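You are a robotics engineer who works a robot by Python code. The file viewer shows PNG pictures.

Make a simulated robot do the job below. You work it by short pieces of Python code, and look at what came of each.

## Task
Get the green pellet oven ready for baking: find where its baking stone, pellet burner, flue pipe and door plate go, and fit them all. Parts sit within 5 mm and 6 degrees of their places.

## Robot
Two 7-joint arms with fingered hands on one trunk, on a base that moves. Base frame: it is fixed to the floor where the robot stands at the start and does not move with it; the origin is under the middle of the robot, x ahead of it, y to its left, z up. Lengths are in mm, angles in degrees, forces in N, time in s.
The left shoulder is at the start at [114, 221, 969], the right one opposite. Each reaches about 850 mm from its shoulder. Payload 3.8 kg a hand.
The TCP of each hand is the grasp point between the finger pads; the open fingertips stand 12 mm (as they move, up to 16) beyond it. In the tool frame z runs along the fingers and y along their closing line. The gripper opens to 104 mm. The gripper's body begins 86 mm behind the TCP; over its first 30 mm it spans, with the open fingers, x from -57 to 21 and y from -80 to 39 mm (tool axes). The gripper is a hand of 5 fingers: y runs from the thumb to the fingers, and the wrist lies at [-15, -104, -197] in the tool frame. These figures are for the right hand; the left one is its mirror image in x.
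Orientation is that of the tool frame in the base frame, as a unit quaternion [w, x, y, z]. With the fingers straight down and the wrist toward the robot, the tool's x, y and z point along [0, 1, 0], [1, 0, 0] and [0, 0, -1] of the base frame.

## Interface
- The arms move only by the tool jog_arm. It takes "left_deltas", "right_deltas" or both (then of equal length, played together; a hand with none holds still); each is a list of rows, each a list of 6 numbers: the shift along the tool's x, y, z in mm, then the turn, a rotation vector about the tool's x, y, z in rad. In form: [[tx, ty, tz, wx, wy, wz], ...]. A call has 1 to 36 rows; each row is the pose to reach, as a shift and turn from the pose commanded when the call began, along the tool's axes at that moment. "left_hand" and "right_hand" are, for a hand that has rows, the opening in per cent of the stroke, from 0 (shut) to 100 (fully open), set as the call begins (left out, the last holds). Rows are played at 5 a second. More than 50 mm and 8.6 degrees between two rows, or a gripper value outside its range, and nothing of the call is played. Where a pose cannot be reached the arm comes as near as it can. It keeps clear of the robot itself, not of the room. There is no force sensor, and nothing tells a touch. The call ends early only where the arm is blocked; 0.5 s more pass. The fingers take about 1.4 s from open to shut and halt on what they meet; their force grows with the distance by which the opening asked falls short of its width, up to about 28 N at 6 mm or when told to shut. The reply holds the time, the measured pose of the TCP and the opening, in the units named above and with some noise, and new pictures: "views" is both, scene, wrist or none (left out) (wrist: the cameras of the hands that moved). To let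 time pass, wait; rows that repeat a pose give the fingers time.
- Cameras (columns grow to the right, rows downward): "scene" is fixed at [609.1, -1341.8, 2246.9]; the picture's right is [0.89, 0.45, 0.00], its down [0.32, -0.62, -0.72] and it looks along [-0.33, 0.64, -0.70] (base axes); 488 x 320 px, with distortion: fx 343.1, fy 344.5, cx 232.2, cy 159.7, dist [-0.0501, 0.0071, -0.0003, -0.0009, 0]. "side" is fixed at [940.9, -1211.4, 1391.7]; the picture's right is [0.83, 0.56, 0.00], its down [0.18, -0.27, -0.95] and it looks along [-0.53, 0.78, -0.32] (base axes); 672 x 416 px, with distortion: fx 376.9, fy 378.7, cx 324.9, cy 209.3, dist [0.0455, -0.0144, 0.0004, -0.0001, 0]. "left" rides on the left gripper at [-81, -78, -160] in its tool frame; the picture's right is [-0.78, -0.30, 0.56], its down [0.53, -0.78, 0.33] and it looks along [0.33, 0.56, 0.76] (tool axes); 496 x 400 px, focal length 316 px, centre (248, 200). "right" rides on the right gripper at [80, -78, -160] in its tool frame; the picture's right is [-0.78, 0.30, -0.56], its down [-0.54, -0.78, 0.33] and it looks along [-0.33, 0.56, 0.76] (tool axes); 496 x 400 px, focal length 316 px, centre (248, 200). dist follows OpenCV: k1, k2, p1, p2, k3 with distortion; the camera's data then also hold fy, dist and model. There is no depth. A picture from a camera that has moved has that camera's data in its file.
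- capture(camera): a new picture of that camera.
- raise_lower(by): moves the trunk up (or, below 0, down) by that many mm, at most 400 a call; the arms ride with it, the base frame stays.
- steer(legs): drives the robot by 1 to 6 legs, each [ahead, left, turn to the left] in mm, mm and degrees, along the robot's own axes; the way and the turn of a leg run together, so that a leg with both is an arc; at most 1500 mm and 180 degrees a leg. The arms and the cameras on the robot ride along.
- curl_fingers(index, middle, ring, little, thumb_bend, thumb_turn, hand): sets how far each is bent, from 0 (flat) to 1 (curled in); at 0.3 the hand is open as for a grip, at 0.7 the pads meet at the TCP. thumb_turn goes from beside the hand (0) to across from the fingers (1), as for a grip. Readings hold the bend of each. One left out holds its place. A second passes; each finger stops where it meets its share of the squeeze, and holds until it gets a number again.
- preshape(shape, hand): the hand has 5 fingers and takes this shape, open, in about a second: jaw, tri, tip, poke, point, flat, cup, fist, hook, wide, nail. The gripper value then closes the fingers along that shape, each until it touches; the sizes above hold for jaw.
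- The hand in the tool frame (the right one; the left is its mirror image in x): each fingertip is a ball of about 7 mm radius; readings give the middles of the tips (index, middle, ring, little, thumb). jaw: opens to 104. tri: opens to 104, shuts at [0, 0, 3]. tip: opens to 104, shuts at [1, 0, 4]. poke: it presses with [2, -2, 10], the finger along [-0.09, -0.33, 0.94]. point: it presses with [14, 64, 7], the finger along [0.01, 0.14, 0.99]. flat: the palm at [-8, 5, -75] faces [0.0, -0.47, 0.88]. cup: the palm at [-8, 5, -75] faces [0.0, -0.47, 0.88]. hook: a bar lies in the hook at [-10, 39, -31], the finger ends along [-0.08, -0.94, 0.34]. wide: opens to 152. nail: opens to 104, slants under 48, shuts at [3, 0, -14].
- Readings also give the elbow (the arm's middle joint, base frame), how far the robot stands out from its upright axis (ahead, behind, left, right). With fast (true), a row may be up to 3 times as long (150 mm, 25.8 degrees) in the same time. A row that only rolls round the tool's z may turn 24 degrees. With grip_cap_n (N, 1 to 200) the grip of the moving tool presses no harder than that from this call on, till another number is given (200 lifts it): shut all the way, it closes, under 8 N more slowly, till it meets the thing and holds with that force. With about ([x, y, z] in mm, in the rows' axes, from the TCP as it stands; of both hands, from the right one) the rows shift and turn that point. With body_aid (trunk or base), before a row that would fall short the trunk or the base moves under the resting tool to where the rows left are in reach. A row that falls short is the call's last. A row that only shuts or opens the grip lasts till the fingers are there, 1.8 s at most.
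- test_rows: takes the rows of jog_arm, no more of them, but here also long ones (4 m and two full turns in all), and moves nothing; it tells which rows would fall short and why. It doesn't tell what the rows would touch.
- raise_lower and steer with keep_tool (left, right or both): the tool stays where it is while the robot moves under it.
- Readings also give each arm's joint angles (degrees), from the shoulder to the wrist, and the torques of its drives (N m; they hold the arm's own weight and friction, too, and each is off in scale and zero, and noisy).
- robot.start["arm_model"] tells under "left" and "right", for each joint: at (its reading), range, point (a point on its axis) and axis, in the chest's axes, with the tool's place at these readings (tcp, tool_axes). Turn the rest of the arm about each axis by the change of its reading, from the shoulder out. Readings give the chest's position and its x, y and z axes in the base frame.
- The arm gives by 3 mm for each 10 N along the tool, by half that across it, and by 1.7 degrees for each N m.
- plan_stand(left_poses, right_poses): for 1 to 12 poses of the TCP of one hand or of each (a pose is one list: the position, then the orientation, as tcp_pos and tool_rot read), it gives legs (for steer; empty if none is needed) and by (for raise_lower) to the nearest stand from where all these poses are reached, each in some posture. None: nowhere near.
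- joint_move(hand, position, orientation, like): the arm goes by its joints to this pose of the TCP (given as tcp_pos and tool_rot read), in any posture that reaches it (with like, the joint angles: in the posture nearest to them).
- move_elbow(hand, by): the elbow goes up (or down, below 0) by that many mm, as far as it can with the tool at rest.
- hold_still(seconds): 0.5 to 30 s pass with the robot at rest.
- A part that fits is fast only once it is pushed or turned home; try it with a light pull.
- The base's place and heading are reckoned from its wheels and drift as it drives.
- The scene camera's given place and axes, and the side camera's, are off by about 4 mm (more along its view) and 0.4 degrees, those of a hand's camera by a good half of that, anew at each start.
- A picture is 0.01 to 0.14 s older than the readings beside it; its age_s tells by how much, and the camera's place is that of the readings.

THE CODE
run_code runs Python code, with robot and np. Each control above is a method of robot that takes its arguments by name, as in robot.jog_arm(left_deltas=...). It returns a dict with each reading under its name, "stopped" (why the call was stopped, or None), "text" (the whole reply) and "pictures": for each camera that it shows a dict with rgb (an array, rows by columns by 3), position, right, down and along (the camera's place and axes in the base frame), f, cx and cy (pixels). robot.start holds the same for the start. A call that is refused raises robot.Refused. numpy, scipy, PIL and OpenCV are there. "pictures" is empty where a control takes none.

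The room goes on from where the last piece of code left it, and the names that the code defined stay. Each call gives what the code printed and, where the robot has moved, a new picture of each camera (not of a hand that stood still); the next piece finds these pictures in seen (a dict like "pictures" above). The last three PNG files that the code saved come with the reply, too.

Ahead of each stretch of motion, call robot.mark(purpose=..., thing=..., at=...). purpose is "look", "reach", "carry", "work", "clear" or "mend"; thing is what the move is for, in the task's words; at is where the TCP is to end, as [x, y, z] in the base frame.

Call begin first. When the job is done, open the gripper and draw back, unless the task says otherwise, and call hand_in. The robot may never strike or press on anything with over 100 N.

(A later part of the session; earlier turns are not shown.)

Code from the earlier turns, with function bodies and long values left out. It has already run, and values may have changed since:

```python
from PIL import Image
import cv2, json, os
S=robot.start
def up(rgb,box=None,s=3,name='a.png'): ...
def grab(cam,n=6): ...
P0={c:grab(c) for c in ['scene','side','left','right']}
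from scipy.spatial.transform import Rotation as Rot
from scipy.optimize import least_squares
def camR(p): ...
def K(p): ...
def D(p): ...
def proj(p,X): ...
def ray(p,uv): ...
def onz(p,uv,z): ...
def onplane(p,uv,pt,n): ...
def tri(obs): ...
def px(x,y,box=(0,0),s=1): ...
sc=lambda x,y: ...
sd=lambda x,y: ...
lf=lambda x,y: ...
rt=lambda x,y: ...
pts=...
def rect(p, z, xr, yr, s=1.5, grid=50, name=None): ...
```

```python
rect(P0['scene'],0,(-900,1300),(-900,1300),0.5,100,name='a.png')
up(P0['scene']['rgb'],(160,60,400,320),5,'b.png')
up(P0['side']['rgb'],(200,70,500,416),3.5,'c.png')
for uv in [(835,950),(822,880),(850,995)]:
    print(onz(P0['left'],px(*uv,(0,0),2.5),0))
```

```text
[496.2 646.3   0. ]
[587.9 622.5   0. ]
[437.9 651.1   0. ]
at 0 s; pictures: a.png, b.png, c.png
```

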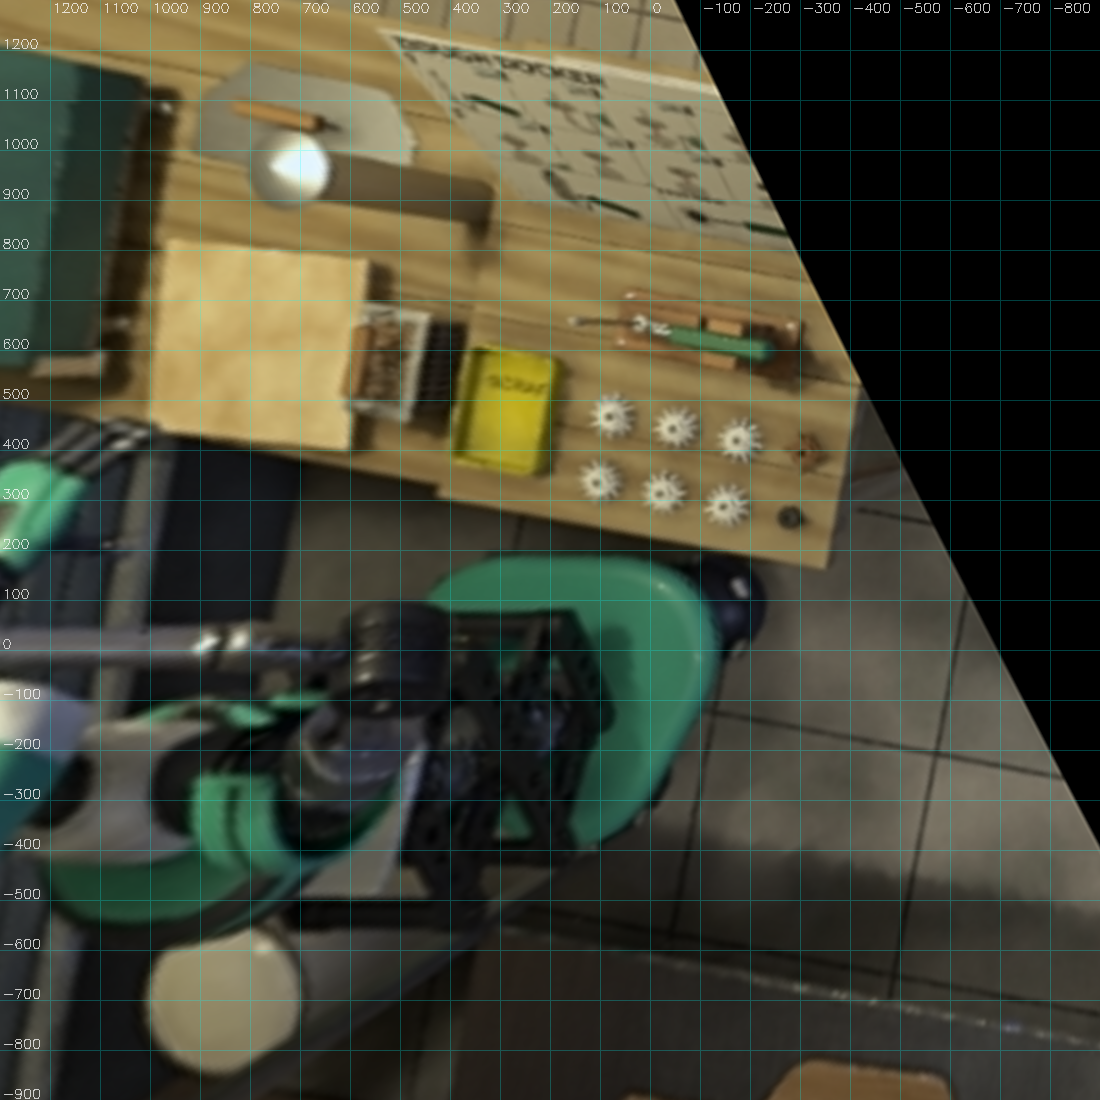

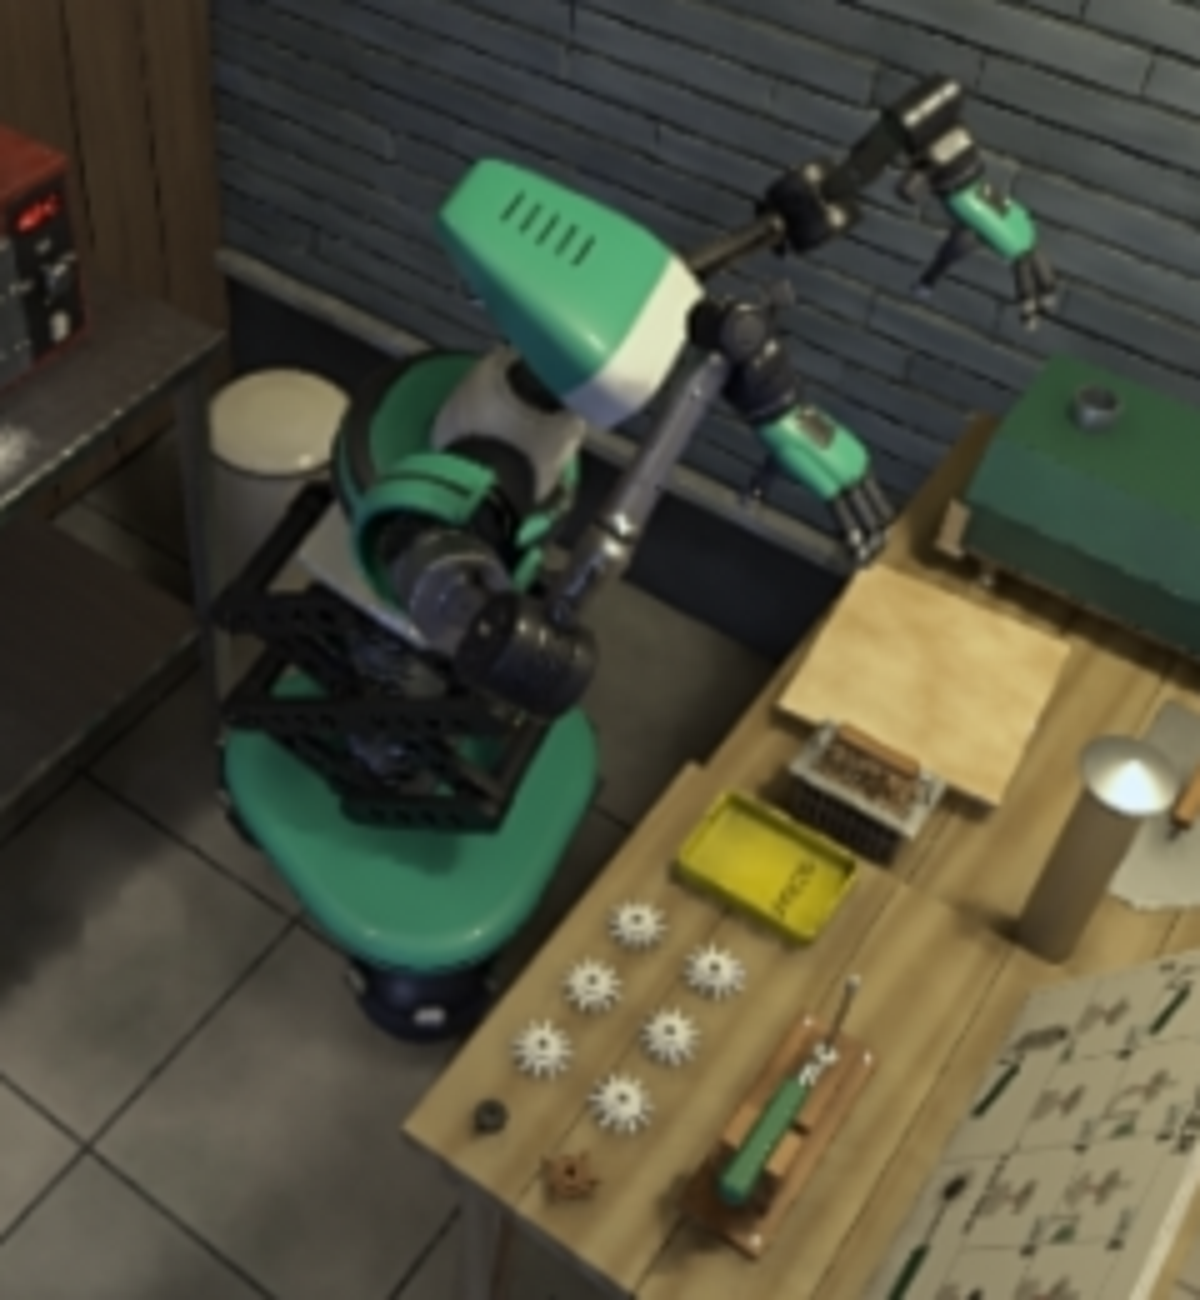

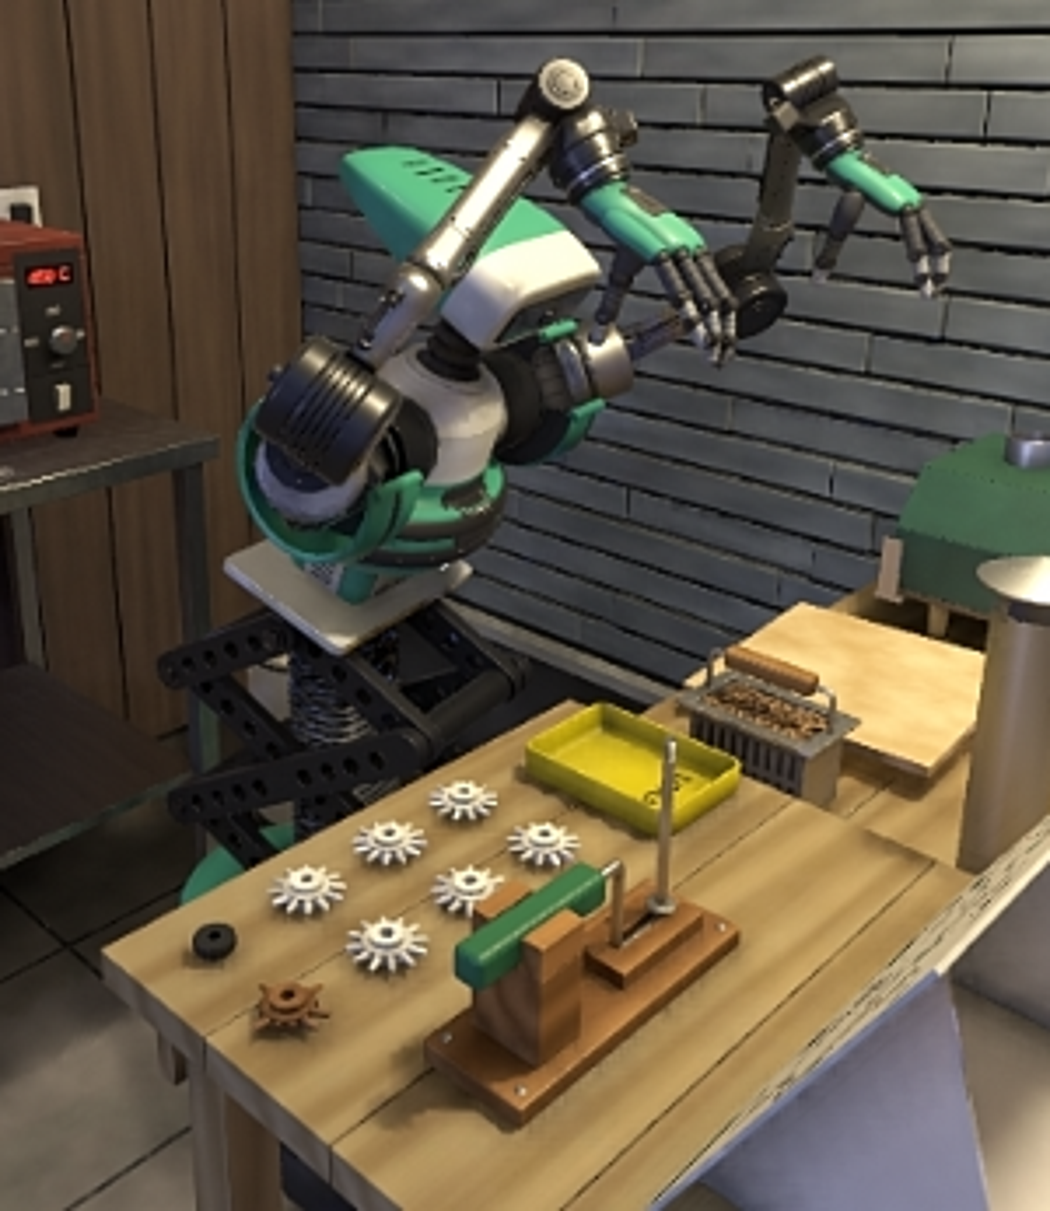

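```python
AM=S['arm_model']
def q2R(q): return Rot.from_quat([q[1],q[2],q[3],q[0]]).as_matrix()
def R2q(R):
    q=Rot.from_matrix(R).as_quat(); return [q[3],q[0],q[1],q[2]]
def ortho(R):
    u,s,vt=np.linalg.svd(R); return u@vt
def chest(r): return np.array(r['chest position'],float), ortho(np.array(r['chest axes'],float).T)
def fk(h,q,ch):
    m=AM[h]; R=np.eye(3); t=np.zeros(3); pts=[]
    for i in range(7):
        a=np.array(m['axis'][i]); a=a/np.linalg.norm(a); p=np.array(m['point'][i])
        pts.append(R@p+t)
        Ri=Rot.from_rotvec(a*np.radians(q[i]-m['at'][i])).as_matrix()
        t=t+R@(p-Ri@p); R=R@Ri
    pos=R@np.array(m['tcp'])+t; Rt=R@ortho(np.array(m['tool_axes']).T)
    c,C=ch
    return C@pos+c, C@Rt, [C@p+c for p in pts]
def ik(h,pos,R,ch,q0,w=0.02,margin=3):
    rg=np.array(AM[h]['range']); lo=rg[:,0]+margin; hi=rg[:,1]-margin
    q0=np.clip(q0,lo+1e-3,hi-1e-3)
    def f(q):
        p,Rr,_=fk(h,q,ch)
        return np.concatenate([p-pos,300*Rot.from_matrix(R.T@Rr).as_rotvec(),w*(q-q0)])
    r=least_squares(f,q0,bounds=(lo,hi),max_nfev=60)
    return r.x,np.linalg.norm(r.fun[:6])
def ik_all(h,pos,R,ch,n=25,seed=0):
    rng=np.random.default_rng(seed); rg=np.array(AM[h]['range']); out=[]
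    for i in range(n):
        q,e=ik(h,pos,R,ch,rng.uniform(rg[:,0],rg[:,1]),w=0.003)
        if e<1.5: out.append(q)
    return out
ch0=chest(S)
print(fk('left',S['left_joint angles'],ch0)[:2],fk('left',S['left_joint angles'],ch0)[2])
def Rz(a): return Rot.from_euler('z',a,degrees=True).as_matrix()
def R_under(pitch,yaw):  # fingers under, thumb on top, z forward pitched up
    p=np.radians(pitch); z=np.array([np.cos(p),0,np.sin(p)]); y=np.array([np.sin(p),0,-np.cos(p)])
    return Rz(yaw)@np.stack([np.cross(y,z),y,z],1)
def R_over(pitch,yaw):  # fingers on top
    p=np.radians(pitch); z=np.array([np.cos(p),0,np.sin(p)]); y=np.array([-np.sin(p),0,np.cos(p)])
    return Rz(yaw)@np.stack([np.cross(y,z),y,z],1)
for h in ['left','right']:
  for nm,R in [('under0',R_under(0,-6)),('under30',R_under(30,-6)),('over0',R_over(0,-6))]:
    for pos in ([520,47,776],[400,418,812]):
        sols=ik_all(h,np.array(pos,float),R,ch0,12)
        print(h,nm,pos,len(sols))
        for q in sols[:3]: print('    ',q,'elbow',fk(h,q,ch0)[2][3])
    key=h+'_poses'
    print('  plan',robot.plan_stand(**{key:[[520,47,776]+R2q(R),[400,418,812]+R2q(R),[600,381,812]+R2q(R)]}).get('text'))
```

```text
(array([ 530.7,  221.7, 1140.3]), array([[-0.,  1., -0.],
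       [ 1.,  0.,  0.],
       [ 0., -0., -1.]])) [array([114.3, 151.9, 970.2]), array([114.4, 220.9, 970.3]), array([170.7, 282.4, 997. ]), array([ 310.8,  408.4, 1081.6]), array([ 360.7,  367.6, 1169.6]), array([ 426.4,  236.6, 1337.6]), array([ 459.5,  236.7, 1293.7])]
left under0 [520, 47, 776] 5
     [ 154.2    7.2 -139.2  137.4 -141.7   64.8  143.1] elbow [ 344.6  238.3 1151.4]
     [ 101.1   38.  -100.6  137.4 -161.    90.9   97.2] elbow [357.3 377.7 919.5]
     [ 101.1   38.  -100.6  137.4 -161.    90.9   97.2] elbow [357.3 377.7 919.5]
left under0 [400, 418, 812] 0
  plan legs: []
by: 100.0
left under30 [520, 47, 776] 3
     [ -11.2  -12.4  -29.1  129.7  -46.5  -21.5 -159.6] elbow [-16.7 144.2 719. ]
     [  33.1   33.3  -62.6  129.7  -50.9  -67.7 -107.3] elbow [179.1 359.2 719.5]
     [-15.4 -20.  -27.3 129.7 146.3  16.5   2. ] elbow [-27.  108.4 738.8]
left under30 [400, 418, 812] 8
     [-49.8  19.1  47.9 139.6 -37.8  17.8 -93.2] elbow [-134.2  337.2  865.9]
     [  7.6 130.5 -67.6 139.6 100.1  81.5 169. ] elbow [ 166.2  460.8 1131.1]
     [ -6.5 -14.7  59.7 139.6 -91.5  63.9 -61.6] elbow [ -8.8 171.7 708.3]
  plan legs: []
by: 0.0
left over0 [520, 47, 776] 5
     [  86.9   33.2 -122.3  113.4  104.8  108.4  -67.1] elbow [342.2 360.  848. ]
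     [ -8.8 -20.  -13.3 113.4 -26.8  41.    3.7] elbow [  1.5 114.7 720.9]
     [ -8.8 -20.  -13.3 113.4 -26.8  41.    3.7] elbow [  1.5 114.7 720.9]
left over0 [400, 418, 812] 9
     [-42.7  33.1  32.7 120.   35.1  59.7  14.4] elbow [-87.5 393.8 845.5]
     [ -6.4  -8.3  51.6 120.  -32.6  58.5  71.5] elbow [ -7.  202.  703.5]
     [ -1.6 -11.8  55.2 120.  -38.8  61.6  76.5] elbow [ 15.1 185.2 696.2]
  plan legs: []
by: 0.0
right under0 [520, 47, 776] 4
     [ 143.7   -8.7 -123.9  115.8 -119.5   77.3  138.3] elbow [ 364.5 -152.6 1107.6]
     [  92.6    9.4  -92.7  115.8 -161.   109.5  101.5] elbow [ 390.9 -240.1  873.6]
     [  19.   -19.3  -50.4  115.8  -53.5  -86.2 -145.1] elbow [ 120.7 -103.1  701.5]
right under0 [400, 418, 812] 0
  plan legs: [[-75.0, 300.0, 0.0]]
by: 0.0
right under30 [520, 47, 776] 7
     [ 55.9   9.7 -83.6 108.4 131.7  97.1  80. ] elbow [ 282.1 -241.3  730.1]
     [  -0.3  -20.   -45.   108.5  -94.   -43.5 -118.6] elbow [  34.1 -101.8  714.4]
     [   4.5  -15.6  -47.4  108.5  -89.1  -49.2 -118.8] elbow [  52.4 -121.6  701.1]
right under30 [400, 418, 812] 0
  plan legs: [[0.0, 300.0, 0.0]]
by: 0.0
right over0 [520, 47, 776] 5
     [  68.7   13.7 -102.4   97.1   99.2  105.7  -85. ] elbow [ 322.8 -262.3  767.6]
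     [  13.9   -2.7  -46.7   97.1 -139.7  -57.8  112.2] elbow [  95.4 -185.9  679.4]
     [ -0.4 -20.  -31.8  97.1   6.6  49.8 -45.1] elbow [  36.9 -106.8  711.2]
right over0 [400, 418, 812] 0
  plan legs: [[0.0, 225.0, 0.0], [0.0, 0.0, 15.0]]
by: 0.0
at 0 s; pictures: scene, side
```

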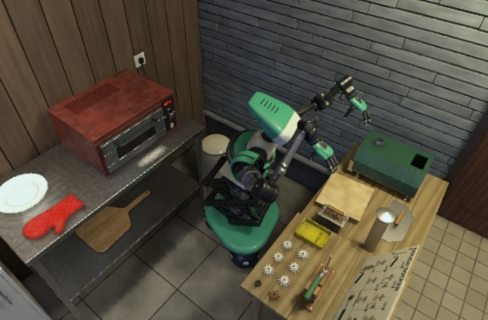

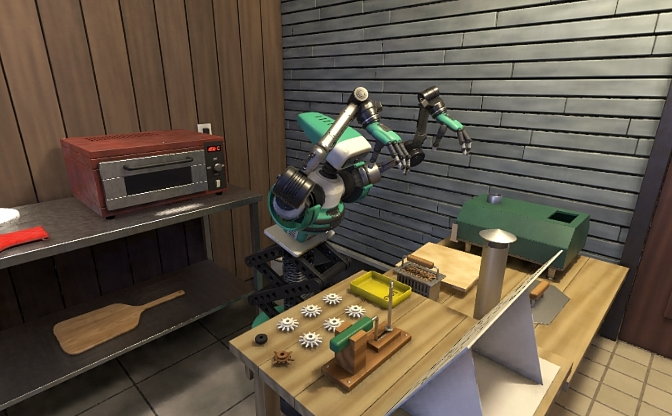

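```python
Rl=q2R(S['left_tool_rot']); pl=np.array(S['left_tcp_pos'])
def toolcam(p,pos,R):
    q=dict(p); q['position']=R.T@(np.array(p['position'])-pos)
    for k in ['right','down','along']: q[k]=R.T@np.array(p[k])
    return q
cl=toolcam(P0['left'],pl,Rl); print(cl['position'],camR(cl).round(3).tolist())
for nm,uv,x in [('PIP',(540,425),-15),('DIP',(590,447),-14),('MCP?',(400,385),-16),('thumb IP',(708,856),-11),('thumb MCP?',(560,800),-8),('thumb CMC',(375,650),-15)]:
    print(nm,[onplane(cl,px(*uv,(0,0),2.5),[xx,0,0],[1,0,0]) for xx in (x,x-10)])
im=Image.fromarray(P0['left']['rgb'].astype('uint8')).resize((1240,1000),Image.BICUBIC); a=np.array(im)
for t in S['left_fingertips']:
    u=(proj(cl,t)[0]+0.5)*2.5; cv2.circle(a,tuple(int(v) for v in u),4,(255,0,0),-1)
Image.fromarray(a).save('a.png')
up(P0['side']['rgb'],(355,80,485,185),10,'b.png')
s5=lambda x,y:(P0['scene'],px(x,y,(160,60),5))
s35=lambda x,y:(P0['side'],px(x,y,(200,70),3.5))
print('steel table corner',tri([s5(222,338),s35(218,440)]))
print('leg foot',onz(*s5(208,700),0))
for z in (300,400,500): print('bin top',z,onz(*s5(280,420),z),onz(*s5(348,420),z))
for z in (150,200,250,300): print('base',z,onz(*s5(420,965),z),onz(*s5(598,760),z),onz(*s5(225,760),z))
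print('lift plate',tri([s5(298,558),s35(224,568)]))
```

```text
[ -81.6  -77.2 -160.1] [[-0.776, -0.292, 0.559], [0.533, -0.777, 0.334], [0.337, 0.557, 0.759]]
PIP [array([-15. ,  43.7, -37.9]), array([-25. ,  25.5, -56.2])]
DIP [array([-14. ,  50. , -14.1]), array([-24. ,  31.2, -35.7])]
MCP? [array([-16. ,  26.8, -83.7]), array([-26. ,  10.9, -95.3])]
thumb IP [array([-11. , -51.8, -20.4]), array([-21. , -55.4, -40.2])]
thumb MCP? [array([ -8. , -42. , -56.5]), array([-18. , -46.8, -70.5])]
thumb CMC [array([-15. , -27.9, -96.5]), array([ -25. ,  -35.3, -106. ])]
steel table corner (array([-351.4,  131.1,  845.9]), array([-0.5,  0.3,  0.4, -0.2]))
leg foot [-460.1  180.     0. ]
bin top 300 [-521.9  562.5  300. ] [-418.   615.4  300. ]
bin top 400 [-463.8  464.7  400. ] [-365.3  514.9  400. ]
bin top 500 [-405.7  366.9  500. ] [-312.5  414.4  500. ]
base 150 [ 111.2 -192.7  150. ] [200.9 246.9 150. ] [-305.8  -10.7  150. ]
base 200 [ 123.1 -220.1  200. ] [210.6 209.  200. ] [-284.   -42.5  200. ]
base 250 [ 135.  -247.5  250. ] [220.4 171.1 250. ] [-262.2  -74.2  250. ]
base 300 [ 146.8 -274.9  300. ] [230.1 133.3 300. ] [-240.3 -105.9  300. ]
lift plate (array([-100.8, -129.5,  792.1]), array([-0.9,  0.5,  0.6, -0.3]))
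at 0 s; pictures: a.png, b.png
```

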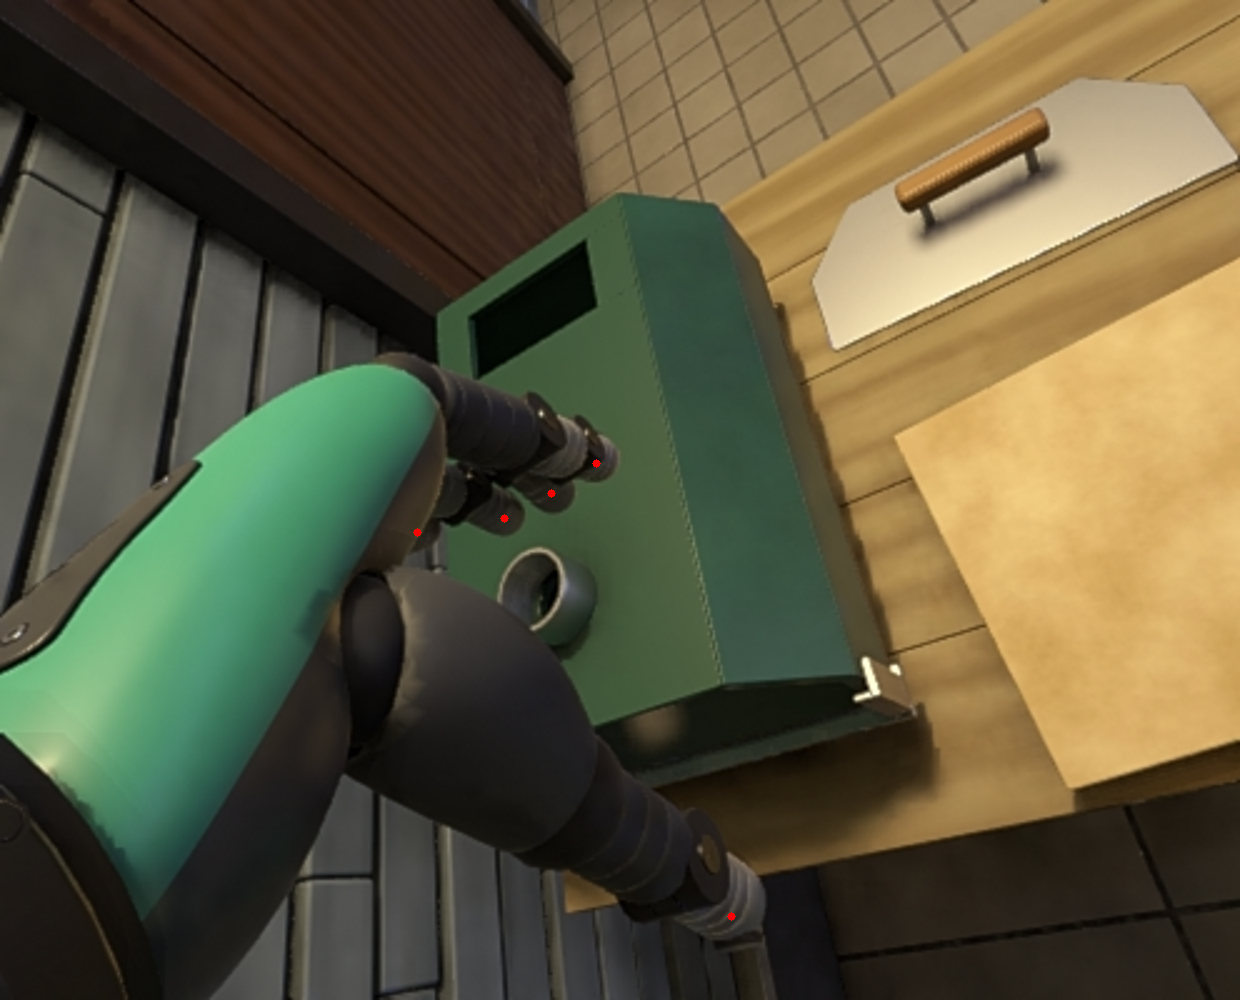

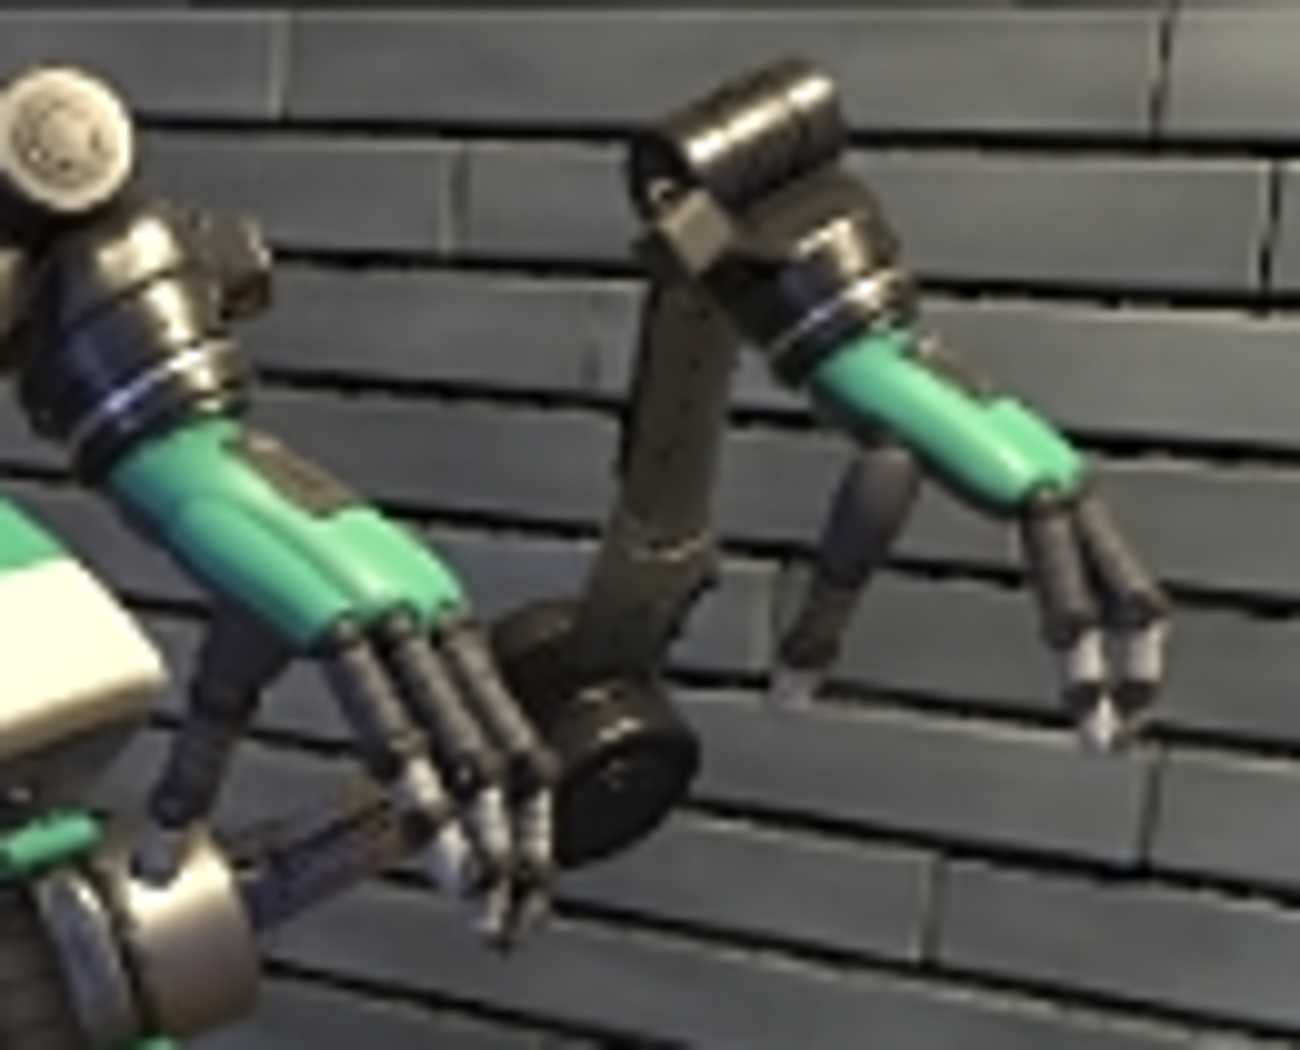

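```python
TH=-10.6
RT=Rz(TH)
def B(u,v,z): return RT@np.array([u,v,z],float)
def T(X): return RT.T@np.array(X,float)
def Ry(a): return Rot.from_euler('y',a,degrees=True).as_matrix()
def chain(h,poses,ch,q0):
    out=[];q=np.array(q0,float)
    for p,R in poses:
        q,e=ik(h,p,R,ch,q,w=0.05); out.append((q.copy(),e,fk(h,q,ch)[2]))
    return out
def stonepose(u,v,z,hd,pitch=5,dep=60):
    R=R_under(pitch,TH+hd); return B(u,v,z)+Rz(TH+hd)@np.array([dep,12,0]),R
path=[stonepose(*a) for a in [(370,139,776,5),(469,139,776,5),(400,180,815,-10),(330,260,815,-25),(250,400,815,-15),(255,485,815,0),(420,485,815,0)]]
for by,cx,pit in [(150,0,0),(250,0,0),(250,25,7.5),(330,0,0)]:
    ch=(np.array([cx,0,985+by+0.]),Ry(pit))
    print('by',by,cx,pit)
    for q0 in ([10,20,0,110,0,10,-150],[10,20,0,110,0,10,150],[10,20,-30,110,90,-30,90],[10,20,-30,110,-90,-30,-90]):
        o=chain('left',path,ch,q0)
        if max(e for _,e,_ in o)<2:
            for q,e,p in o: print('   ',q.round(0),'elb',T(p[3]).round(0),'wr',T(p[5]).round(0))
            print()
```

```text
by 150 0 0
    [  -5.   27.  -46.  119.  -33.  -57. -121.] elb [-27. 335. 864.] wr [225. 123. 863.]
    [  10.   18.  -45.  102.  -23.  -54. -126.] elb [ 52. 309. 859.] wr [324. 123. 863.]
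    [   5.   43.  -44.  123.   -6.  -47. -132.] elb [  4. 414. 911.] wr [256. 202. 902.]
    [  -7.   75.  -37.  129.   -3.  -18. -122.] elb [ -41.  499. 1040.] wr [197. 319. 902.]
    [-12. 107. -52. 127. -83. -32. -23.] elb [ -24.  511. 1193.] wr [109. 434. 902.]
    [-10. 108. -54. 120. -74. -35. -18.] elb [ -26.  510. 1201.] wr [109. 482. 902.]
    [ 46.  81. -81. 100. -16. -11. -82.] elb [   3.  514. 1085.] wr [274. 482. 901.]

by 250 0 0
    [ -26.  -12.  -14.   99.  -33.  -19. -162.] elb [-87. 138. 968.] wr [225. 123. 863.]
    [  -7.  -15.  -11.   83.  -33.  -22. -161.] elb [  8. 143. 953.] wr [324. 123. 863.]
    [ -14.   17.  -24.  106.   -2.  -29. -167.] elb [-57. 289. 954.] wr [256. 202. 902.]
    [ -16.   54.  -32.  111.   16.  -10. -160.] elb [ -68.  444. 1052.] wr [197. 319. 902.]
    [ -50.   62.   -0.  109.   20.    7. -156.] elb [-134.  461. 1123.] wr [109. 435. 902.]
    [ -49.   57.    7.  102.   24.    4. -153.] elb [-144.  448. 1109.] wr [109. 482. 902.]
    [   4.   58.  -34.   83.   36.   -5. -157.] elb [  -9.  466. 1069.] wr [274. 482. 902.]

    [-14.  13. -36.  99. 133.  37.  61.] elb [-58. 266. 950.] wr [225. 123. 863.]
    [  3.   7. -36.  83. 142.  35.  56.] elb [ 32. 250. 945.] wr [324. 123. 863.]
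    [  0.  36. -45. 106. 161.  32.  53.] elb [ -9. 379. 986.] wr [256. 202. 902.]
    [ -7.  60. -43. 111. 161.  10.  61.] elb [ -45.  464. 1071.] wr [197. 319. 902.]
    [-50.  57.   2. 109. 161.  -7.  60.] elb [-147.  446. 1109.] wr [109. 435. 902.]
    [-48.  53.   9. 102. 161.  -4.  67.] elb [-151.  438. 1099.] wr [109. 482. 902.]
    [ 10.  62. -43.  83. 161.   4.  83.] elb [   1.  477. 1085.] wr [274. 482. 902.]

    [  -8.   21.  -45.   99.  -45.  -43. -110.] elb [-35. 304. 954.] wr [225. 123. 863.]
    [   8.   13.  -45.   83.  -37.  -39. -115.] elb [ 48. 280. 951.] wr [324. 123. 863.]
    [   4.   38.  -50.  106.  -21.  -34. -121.] elb [  2. 391. 993.] wr [256. 202. 902.]
    [  -7.   60.  -44.  111.  -20.  -10. -117.] elb [ -44.  465. 1072.] wr [197. 319. 902.]
    [ -50.   57.    2.  109.  -19.    7. -120.] elb [-147.  446. 1109.] wr [109. 435. 902.]
    [ -48.   54.    8.  102.  -15.    4. -117.] elb [-150.  439. 1100.] wr [109. 482. 902.]
    [   8.   61.  -40.   83.   -1.   -4. -117.] elb [  -2.  474. 1080.] wr [274. 482. 902.]

by 250 25 7.5
    [ -24.  -13.  -14.  103.  -34.  -18. -164.] elb [-85. 134. 974.] wr [225. 123. 863.]
    [  -5.  -16.  -12.   88.  -32.  -22. -164.] elb [  7. 139. 951.] wr [324. 123. 863.]
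    [ -12.   16.  -22.  110.   -3.  -29. -168.] elb [-58. 287. 954.] wr [256. 202. 902.]
    [ -16.   54.  -26.  115.   14.  -10. -161.] elb [ -68.  445. 1052.] wr [197. 319. 902.]
    [ -50.   59.    6.  112.   18.    8. -156.] elb [-130.  458. 1127.] wr [109. 435. 902.]
    [ -48.   55.   12.  106.   22.    6. -153.] elb [-140.  445. 1114.] wr [109. 482. 902.]
    [   2.   59.  -25.   89.   32.   -5. -156.] elb [ -11.  470. 1066.] wr [274. 482. 902.]

    [-12.  13. -34. 103. 131.  36.  60.] elb [-60. 263. 950.] wr [225. 123. 863.]
    [  5.   7. -35.  88. 140.  36.  54.] elb [ 30. 251. 937.] wr [324. 123. 863.]
    [ -0.  34. -40. 110. 160.  33.  49.] elb [-15. 373. 977.] wr [256. 202. 902.]
    [-10.  60. -35. 115. 161.  10.  58.] elb [ -46.  465. 1069.] wr [197. 319. 902.]
    [-49.  54.   8. 112. 161.  -9.  57.] elb [-144.  441. 1113.] wr [109. 435. 902.]
    [-47.  51.  14. 106. 161.  -6.  65.] elb [-147.  432. 1102.] wr [109. 482. 902.]
    [  8.  63. -35.  89. 161.   5.  81.] elb [   0.  483. 1084.] wr [274. 482. 902.]

    [  -6.   21.  -44.  103.  -48.  -43. -111.] elb [-34. 305. 952.] wr [225. 123. 863.]
    [  10.   14.  -43.   88.  -38.  -41. -116.] elb [ 48. 284. 943.] wr [324. 123. 863.]
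    [   5.   39.  -47.  110.  -23.  -35. -122.] elb [  3. 395. 988.] wr [256. 202. 902.]
    [  -8.   61.  -37.  115.  -24.  -10. -117.] elb [ -42.  468. 1072.] wr [197. 319. 902.]
    [-15.  88. -46. 112. -94. -31. -25.] elb [ -25.  516. 1192.] wr [109. 435. 902.]
    [-15.  90. -46. 106. -84. -35. -20.] elb [ -20.  518. 1202.] wr [109. 482. 902.]
    [ 24.  70. -59.  89. -59. -10. -49.] elb [  24.  499. 1115.] wr [274. 482. 902.]

by 330 0 0
    [ -20.  -20.   -2.   79.  -33.   -3. -169.] elb [ -47.  114. 1047.] wr [225. 123. 863.]
    [   0.  -20.    1.   60.  -64.   -6. -137.] elb [  47.  133. 1041.] wr [324. 124. 863.]
    [  -7.   20.  -34.   88.  -23.  -17. -138.] elb [ -26.  307. 1035.] wr [256. 202. 902.]
    [  -9.   46.  -40.   94.  -17.    0. -132.] elb [ -50.  416. 1098.] wr [197. 319. 902.]
    [ -33.   49.  -13.   91.  -11.   14. -136.] elb [-123.  422. 1135.] wr [109. 435. 902.]
    [ -32.   46.   -5.   84.   -7.   12. -133.] elb [-122.  415. 1126.] wr [109. 482. 902.]
    [  10.   46.  -37.   63.   -8.    6. -122.] elb [  21.  428. 1105.] wr [274. 482. 902.]

    [-15.   0. -25.  79. 110.  20.  74.] elb [ -49.  206. 1026.] wr [225. 123. 863.]
    [  3.  -5. -23.  60. 114.  19.  72.] elb [  49.  197. 1027.] wr [324. 123. 863.]
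    [ -1.  27. -44.  88. 146.  21.  63.] elb [  -5.  341. 1046.] wr [256. 202. 902.]
    [ -9.  46. -40.  94. 147.  -0.  65.] elb [ -50.  416. 1097.] wr [197. 319. 902.]
    [-34.  45.  -9.  91. 153. -15.  58.] elb [-131.  409. 1126.] wr [109. 435. 902.]
    [-32.  43.  -2.  84. 157. -13.  60.] elb [-126.  403. 1118.] wr [109. 482. 902.]
    [  8.  44. -33.  63. 155.  -7.  73.] elb [  18.  423. 1100.] wr [274. 482. 902.]

    [ -9.  11. -39.  79. -64. -30. -96.] elb [ -29.  257. 1025.] wr [225. 123. 863.]
    [  8.   3. -38.  60. -60. -26. -98.] elb [  61.  232. 1029.] wr [324. 123. 863.]
    [   3.   30.  -51.   88.  -38.  -23. -108.] elb [   8.  357. 1053.] wr [256. 202. 902.]
    [  -9.   46.  -40.   94.  -39.    0. -109.] elb [ -50.  416. 1097.] wr [197. 319. 902.]
    [ -35.   44.   -7.   91.  -33.   16. -118.] elb [-133.  403. 1123.] wr [109. 435. 902.]
    [ -32.   42.   -0.   84.  -29.   13. -115.] elb [-127.  398. 1115.] wr [109. 482. 902.]
    [   7.   43.  -32.   63.  -32.    7. -102.] elb [  17.  420. 1097.] wr [274. 482. 902.]
at 0 s; pictures: none, as the robot has not moved
```

```python
robot.mark(purpose='reach',thing='baking stone',at=[440,65,780])
r=robot.raise_lower(by=230,keep_tool='both')
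print(r['text'])
```

```text
t: 4.1
left_tcp_pos: [530.5, 222.0, 1139.1]
left_tool_rot: [0.0, 0.708, 0.707, -0.001]
left_opening: 103.8
left_shape: jaw
left_bend: [0.3, 0.3, 0.3, 0.3, 0.3, 0.97]
left_fingertips: [[-6.4, 58.1, 2.8], [11.1, 59.5, 3.6], [27.1, 59.6, 0.4], [43.0, 57.2, -19.8], [0.4, -59.7, 3.1]]
left_joint angles: [93.7, 59.3, -73.2, 108.3, 67.9, -81.3, 48.0]
left_joint torques: [15.2, -1.11, 8.57, -0.46, -0.63, 0.51, 0.0]
left_elbow: [202.3, 458.3, 1245.0]
right_tcp_pos: [466.1, -172.7, 1138.4]
right_tool_rot: [0.0, 0.708, 0.706, -0.001]
right_opening: 103.6
right_shape: jaw
right_bend: [0.3, 0.3, 0.3, 0.3, 0.3, 0.97]
right_fingertips: [[6.0, 58.6, 2.5], [-11.2, 59.4, 3.4], [-27.8, 59.2, 0.2], [-42.8, 57.6, -18.6], [-0.6, -58.6, 1.8]]
right_joint angles: [105.7, 60.8, -84.7, 122.5, -108.9, 82.8, -117.7]
right_joint torques: [11.03, -0.75, 8.47, -0.8, -0.62, -0.17, 0.23]
right_elbow: [190.2, -462.4, 1275.3]
trunk travel left (down, up): [-305.0, 151.0]
robot x, y, heading: [0.4, 0.5, -0.1]
stands out: [607.0, 317.0, 530.0, 528.0]
chest position: [-12.1, 0.7, 1236.0]
chest axes: [[0.9982, 0.0, -0.0607], [0.0, 1.0, 0.0], [0.0607, 0.0, 0.9982]]
at 4 s; pictures: scene, side
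```

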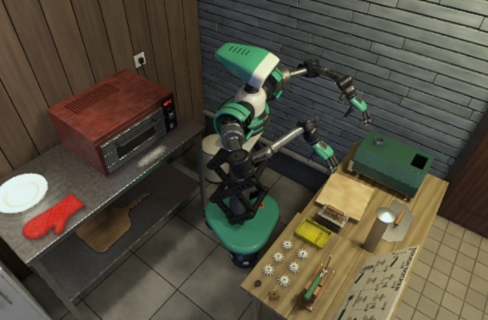

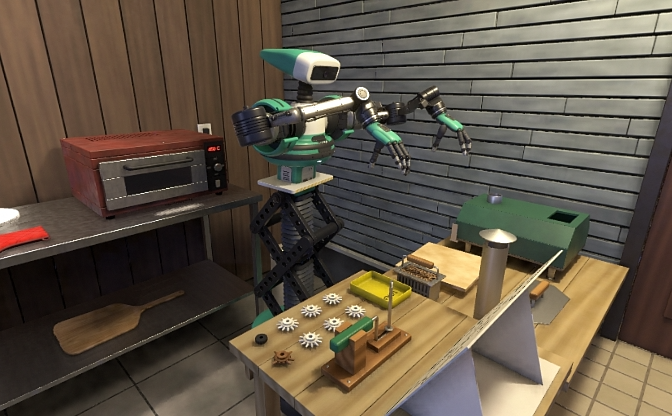

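```python
cur=r
def pose(h,r=None):
    r=r or cur; return np.array(r[h+'_tcp_pos'],float),q2R(r[h+'_tool_rot'])
ch=chest(cur)
P1={c:grab(c,4) for c in ['scene','side']}
a=lambda x,y:(P1['side'],np.array([x,y]))
up(P1['side']['rgb'],(220,130,400,350),5,'a.png')
up(P1['scene']['rgb'],(185,100,305,270),7,'b.png')
pg=B(469,139,772)+Rz(-5.8)@np.array([-75,14,0]); Rg=R_under(12,-10)
print(pg,T(pg))
q0=np.array(cur['left_joint angles'])
for seed in ([-8,21,-45,99,-45,-43,-110],[0,35,-55,105,0,-50,-130]):
    q1,e=ik('left',pg,Rg,ch,seed,w=0.05); print(q1,e)
    for s in np.linspace(0,1,9):
        p,R,pts=fk('left',q0+(q1-q0)*s,ch); print(round(s,2),T(p).round(0),'elb',T(pts[3]).round(0),'wr',T(pts[5]).round(0),'cam',T(p+R@[-81,-78,-160]).round(0))
```

```text
[413.4  71.9 772. ] [393.1 146.7 772. ]
[ -8.4  23.  -45.7  97.5 -63.7 -35.7 -95.1] 0.049058632446081746
0.0 [ 481.  316. 1139.] elb [ 113.  488. 1243.] wr [ 375.  312. 1337.] cam [ 419.  222. 1299.]
0.12 [ 515.  323. 1078.] elb [ 131.  476. 1202.] wr [ 397.  293. 1266.] cam [ 418.  209. 1205.]
0.25 [ 538.  322. 1020.] elb [ 138.  462. 1156.] wr [ 404.  272. 1192.] cam [ 408.  207. 1109.]
0.38 [550. 313. 967.] elb [ 132.  444. 1107.] wr [ 398.  250. 1118.] cam [ 390.  214. 1019.]
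0.5 [547. 296. 919.] elb [ 113.  423. 1060.] wr [ 378.  227. 1047.] cam [366. 227. 942.]
0.62 [530. 271. 877.] elb [  81.  398. 1018.] wr [344. 203. 981.] cam [337. 239. 881.]
0.75 [499. 237. 839.] elb [ 39. 371. 985.] wr [299. 179. 922.] cam [303. 247. 841.]
0.88 [453. 195. 805.] elb [-12. 341. 965.] wr [243. 154. 872.] cam [264. 244. 820.]
1.0 [393. 147. 772.] elb [-67. 309. 958.] wr [179. 129. 833.] cam [220. 226. 815.]
[  1.   29.6 -58.2  97.5 -59.6 -44.2 -88.1] 0.12024558245066864
0.0 [ 481.  316. 1139.] elb [ 113.  488. 1243.] wr [ 375.  312. 1337.] cam [ 419.  222. 1299.]
0.12 [ 509.  332. 1075.] elb [ 128.  479. 1206.] wr [ 396.  297. 1265.] cam [ 419.  214. 1203.]
0.25 [ 528.  340. 1015.] elb [ 134.  467. 1165.] wr [ 403.  279. 1191.] cam [ 407.  216. 1106.]
0.38 [536. 338. 960.] elb [ 130.  453. 1121.] wr [ 396.  259. 1116.] cam [ 386.  226. 1016.]
0.5 [533. 323. 911.] elb [ 116.  436. 1078.] wr [ 376.  237. 1044.] cam [359. 240. 939.]
0.62 [518. 296. 868.] elb [  91.  416. 1039.] wr [342. 212. 978.] cam [328. 253. 881.]
0.75 [490. 257. 831.] elb [  57.  394. 1006.] wr [297. 186. 919.] cam [295. 258. 841.]
0.88 [448. 206. 799.] elb [ 15. 370. 981.] wr [242. 158. 870.] cam [259. 250. 820.]
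1.0 [393. 147. 772.] elb [-32. 344. 967.] wr [179. 129. 833.] cam [220. 226. 815.]
at 4 s; pictures: a.png, b.png
```

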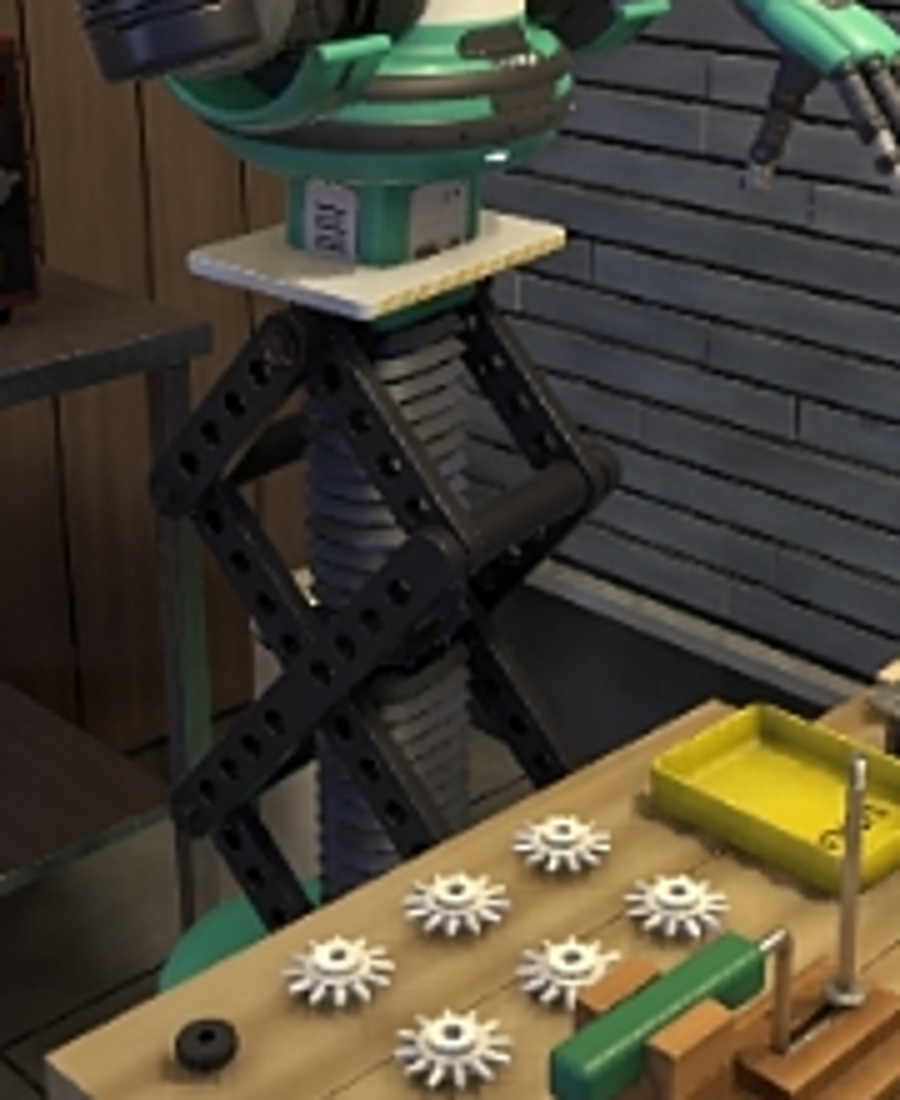

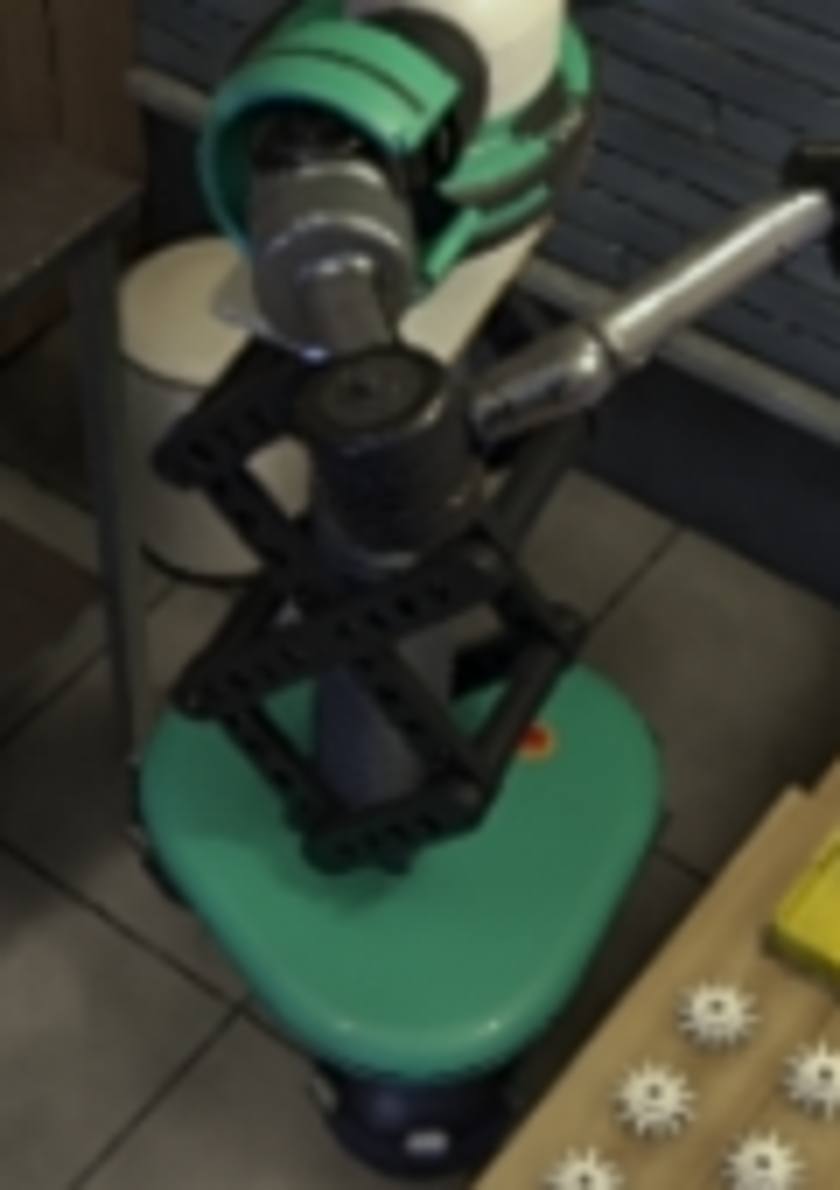

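```python
from scipy.spatial.transform import Slerp
from scipy.interpolate import PchipInterpolator
a=lambda x,y:(P1['side'],px(x,y,(220,130),5)); b=lambda x,y:(P1['scene'],px(x,y,(185,100),7))
print('scissor front joint',tri([a(445,555),b(480,570)]),'rear',tri([a(180,490),b(180,465)]))
CMD={h:pose(h) for h in ['left','right']}
def plan(h,wps,vmax=40,wmax=7.5,ease=True,n=None,start=None):
    """smooth path through waypoints [(pos,R)], returns list of poses"""
    p0,R0=start or CMD[h]
    P=np.array([p0]+[np.array(w[0],float) for w in wps]); Rs=Rot.from_matrix([R0]+[w[1] for w in wps])
    seg=[max(np.linalg.norm(P[i+1]-P[i])/vmax,np.degrees((Rs[i].inv()*Rs[i+1]).magnitude())/wmax,1e-3) for i in range(len(P)-1)]
    s=np.concatenate([[0],np.cumsum(seg)]); L=s[-1]
    f=PchipInterpolator(s,P,axis=0) if len(P)>2 else (lambda t:P[0]+(P[1]-P[0])*t/L)
    sl=Slerp(s,Rs)
    if n is None: n=int(np.ceil(L+(2 if ease and L>1.5 else 0)))
    n=max(n,1)
    v=np.ones(n)
    if ease and n>=4:
        v[0]=v[-1]=0.35; v[1]=v[-2]=0.75
    ts=np.cumsum(v)/v.sum()*L; ts[-1]=L
    return [(np.array(f(t)),sl(min(t,L)).as_matrix()) for t in ts]
def rows(h,poses,start=None):
    p0,R0=start or CMD[h]
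    return [list(map(float,np.concatenate([R0.T@(p-p0),Rot.from_matrix(R0.T@R).as_rotvec()]))) for p,R in poses]
def maxstep(h,poses):
    ps=[CMD[h]]+poses
    return max(np.linalg.norm(ps[i+1][0]-ps[i][0]) for i in range(len(poses))),max(np.degrees(Rot.from_matrix(ps[i][1].T@ps[i+1][1]).magnitude()) for i in range(len(poses)))
def test(h,poses):
    r=robot.test_rows(**{h+'_deltas':rows(h,poses)}); print('test',len(poses),np.round(maxstep(h,poses),1),r['text']); return r
def show(r,hs=('left','right')):
    print('t',r['t'],'stopped',r['stopped'])
    for h in hs:
        p,R=pose(h,r); pc,Rc=CMD[h]
        print(h,'T',T(p),'err',T(p-pc),np.degrees(T(Rot.from_matrix(R@Rc.T).as_rotvec())),'open',r[h+'_opening'],'q',r[h+'_joint angles'],'tau',r[h+'_joint torques'],'elbT',T(r[h+'_elbow']))
def jog(h,poses,hand=None,**kw):
    global cur
    args={h+'_deltas':rows(h,poses)}
    if hand is not None: args[h+'_hand']=hand
    r=robot.jog_arm(**args,**kw); cur=r
    if r['stopped']: print('STOPPED',r['text']); CMD[h]=pose(h,r)
    else: CMD[h]=poses[-1]
    show(r,(h,)); return r
pg=B(469,139,772)+Rz(-5.8)@np.array([-70,14,0]); Rg=R_under(12,-20)
q1,e=ik('left',pg,Rg,ch,[-8,21,-45,99,-45,-43,-110],w=0.05); print(q1,e,T(fk('left',q1,ch)[2][5]))
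Rm=fk('left',(q0+q1)/2,ch)[1]
ps=plan('left',[(B(430,235,950),Rm),(pg,Rg)],wmax=8)
for p,R in ps[::3]: print(T(p).round(0),'finger',T(p+R@[11,66,8]).round(0),'little',T(p+R@[50,60,-20]).round(0),'wrist',T(p+R@[15,-104,-197]).round(0))
test('left',ps);
```

```text
scissor front joint (array([ 113.4, -104.8,  793.8]), array([-0. ,  0. ,  0.1, -0. ])) rear (array([-168.5, -109.7,  789.2]), array([ 0.2, -0.1, -0.3,  0.2]))
[  -8.7   27.1  -42.5   98.6  -58.8  -23.5 -100.6] 0.053991539182092055 [183.9 167.4 833.2]
[ 479.  314. 1133.] finger [ 542.  335. 1126.] little [ 531.  371. 1156.] wrist [ 373.  306. 1330.]
[ 466.  296. 1089.] finger [ 533.  302. 1088.] little [ 528.  331. 1126.] wrist [ 348.  263. 1276.]
[ 453.  276. 1042.] finger [ 519.  264. 1043.] little [ 519.  281. 1088.] wrist [ 317.  225. 1212.]
[441. 256. 997.] finger [502. 227. 994.] little [ 503.  231. 1042.] wrist [ 284.  197. 1144.]
[431. 236. 952.] finger [482. 194. 941.] little [480. 183. 988.] wrist [ 253.  183. 1076.]
[421. 216. 909.] finger [463. 169. 884.] little [456. 145. 925.] wrist [ 229.  166. 1011.]
[413. 196. 867.] finger [446. 152. 827.] little [431. 118. 858.] wrist [209. 159. 949.]
[406. 175. 826.] finger [431. 141. 774.] little [408. 102. 792.] wrist [194. 160. 893.]
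[400. 155. 786.] finger [420. 134. 725.] little [388.  98. 730.] wrist [185. 165. 847.]
test 27 [17.9  7.7] every row is in reach
left fingertips at the last pose, as now bent (base frame): [[436.0, 72.0, 716.0], [431.0, 56.0, 715.0], [422.0, 41.0, 713.0], [398.0, 33.0, 712.0], [409.0, 75.0, 830.0]]
at 4 s; pictures: scene, side
```

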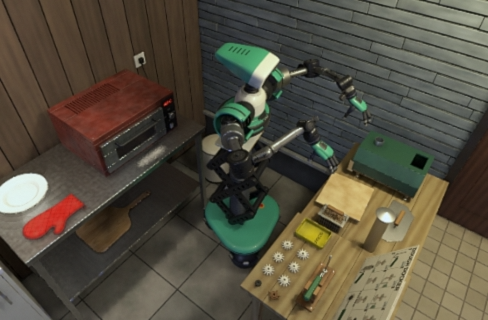

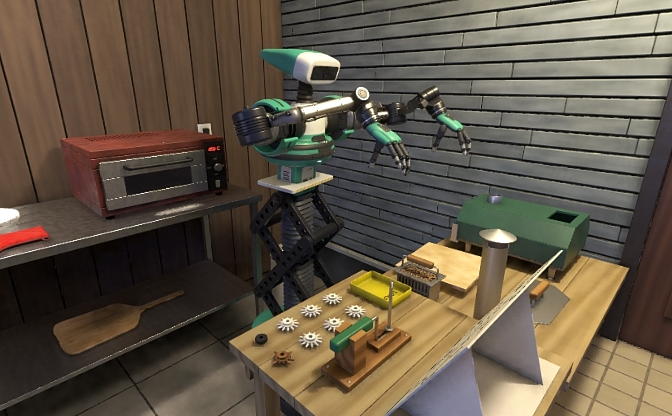

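```python
robot.mark(purpose='reach',thing='baking stone',at=list(map(float,pg)))
ps=plan('left',[(B(420,235,950),Rm),(pg,Rg)],wmax=8)
r=jog('left',ps,hand=35)
print(r['left_bend'],r['left_fingertips'])
L1=grab('left',4); up(L1['rgb'],None,2.5,'a.png')
```

```text
t 9.9 stopped None
left T [400.3 147.7 771. ] err [ 2.2  0.7 -1. ] [0.  0.1 0.3] open 36.6 q [55.0, 35.0, -123.3, 99.1, -41.9, -63.6, -56.4] tau [10.56, 0.44, 4.62, 3.15, -0.98, -0.55, 0.01] elbT [ 144.4  400.5 1061.1]
[0.56, 0.56, 0.56, 0.56, 0.56, 1.0] [[-6.3, 24.3, 4.3], [10.7, 24.7, 2.8], [26.4, 25.5, 0.4], [43.0, 27.4, -12.6], [0.5, -26.1, 3.2]]
at 10 s; pictures: scene, left, side, a.png
```

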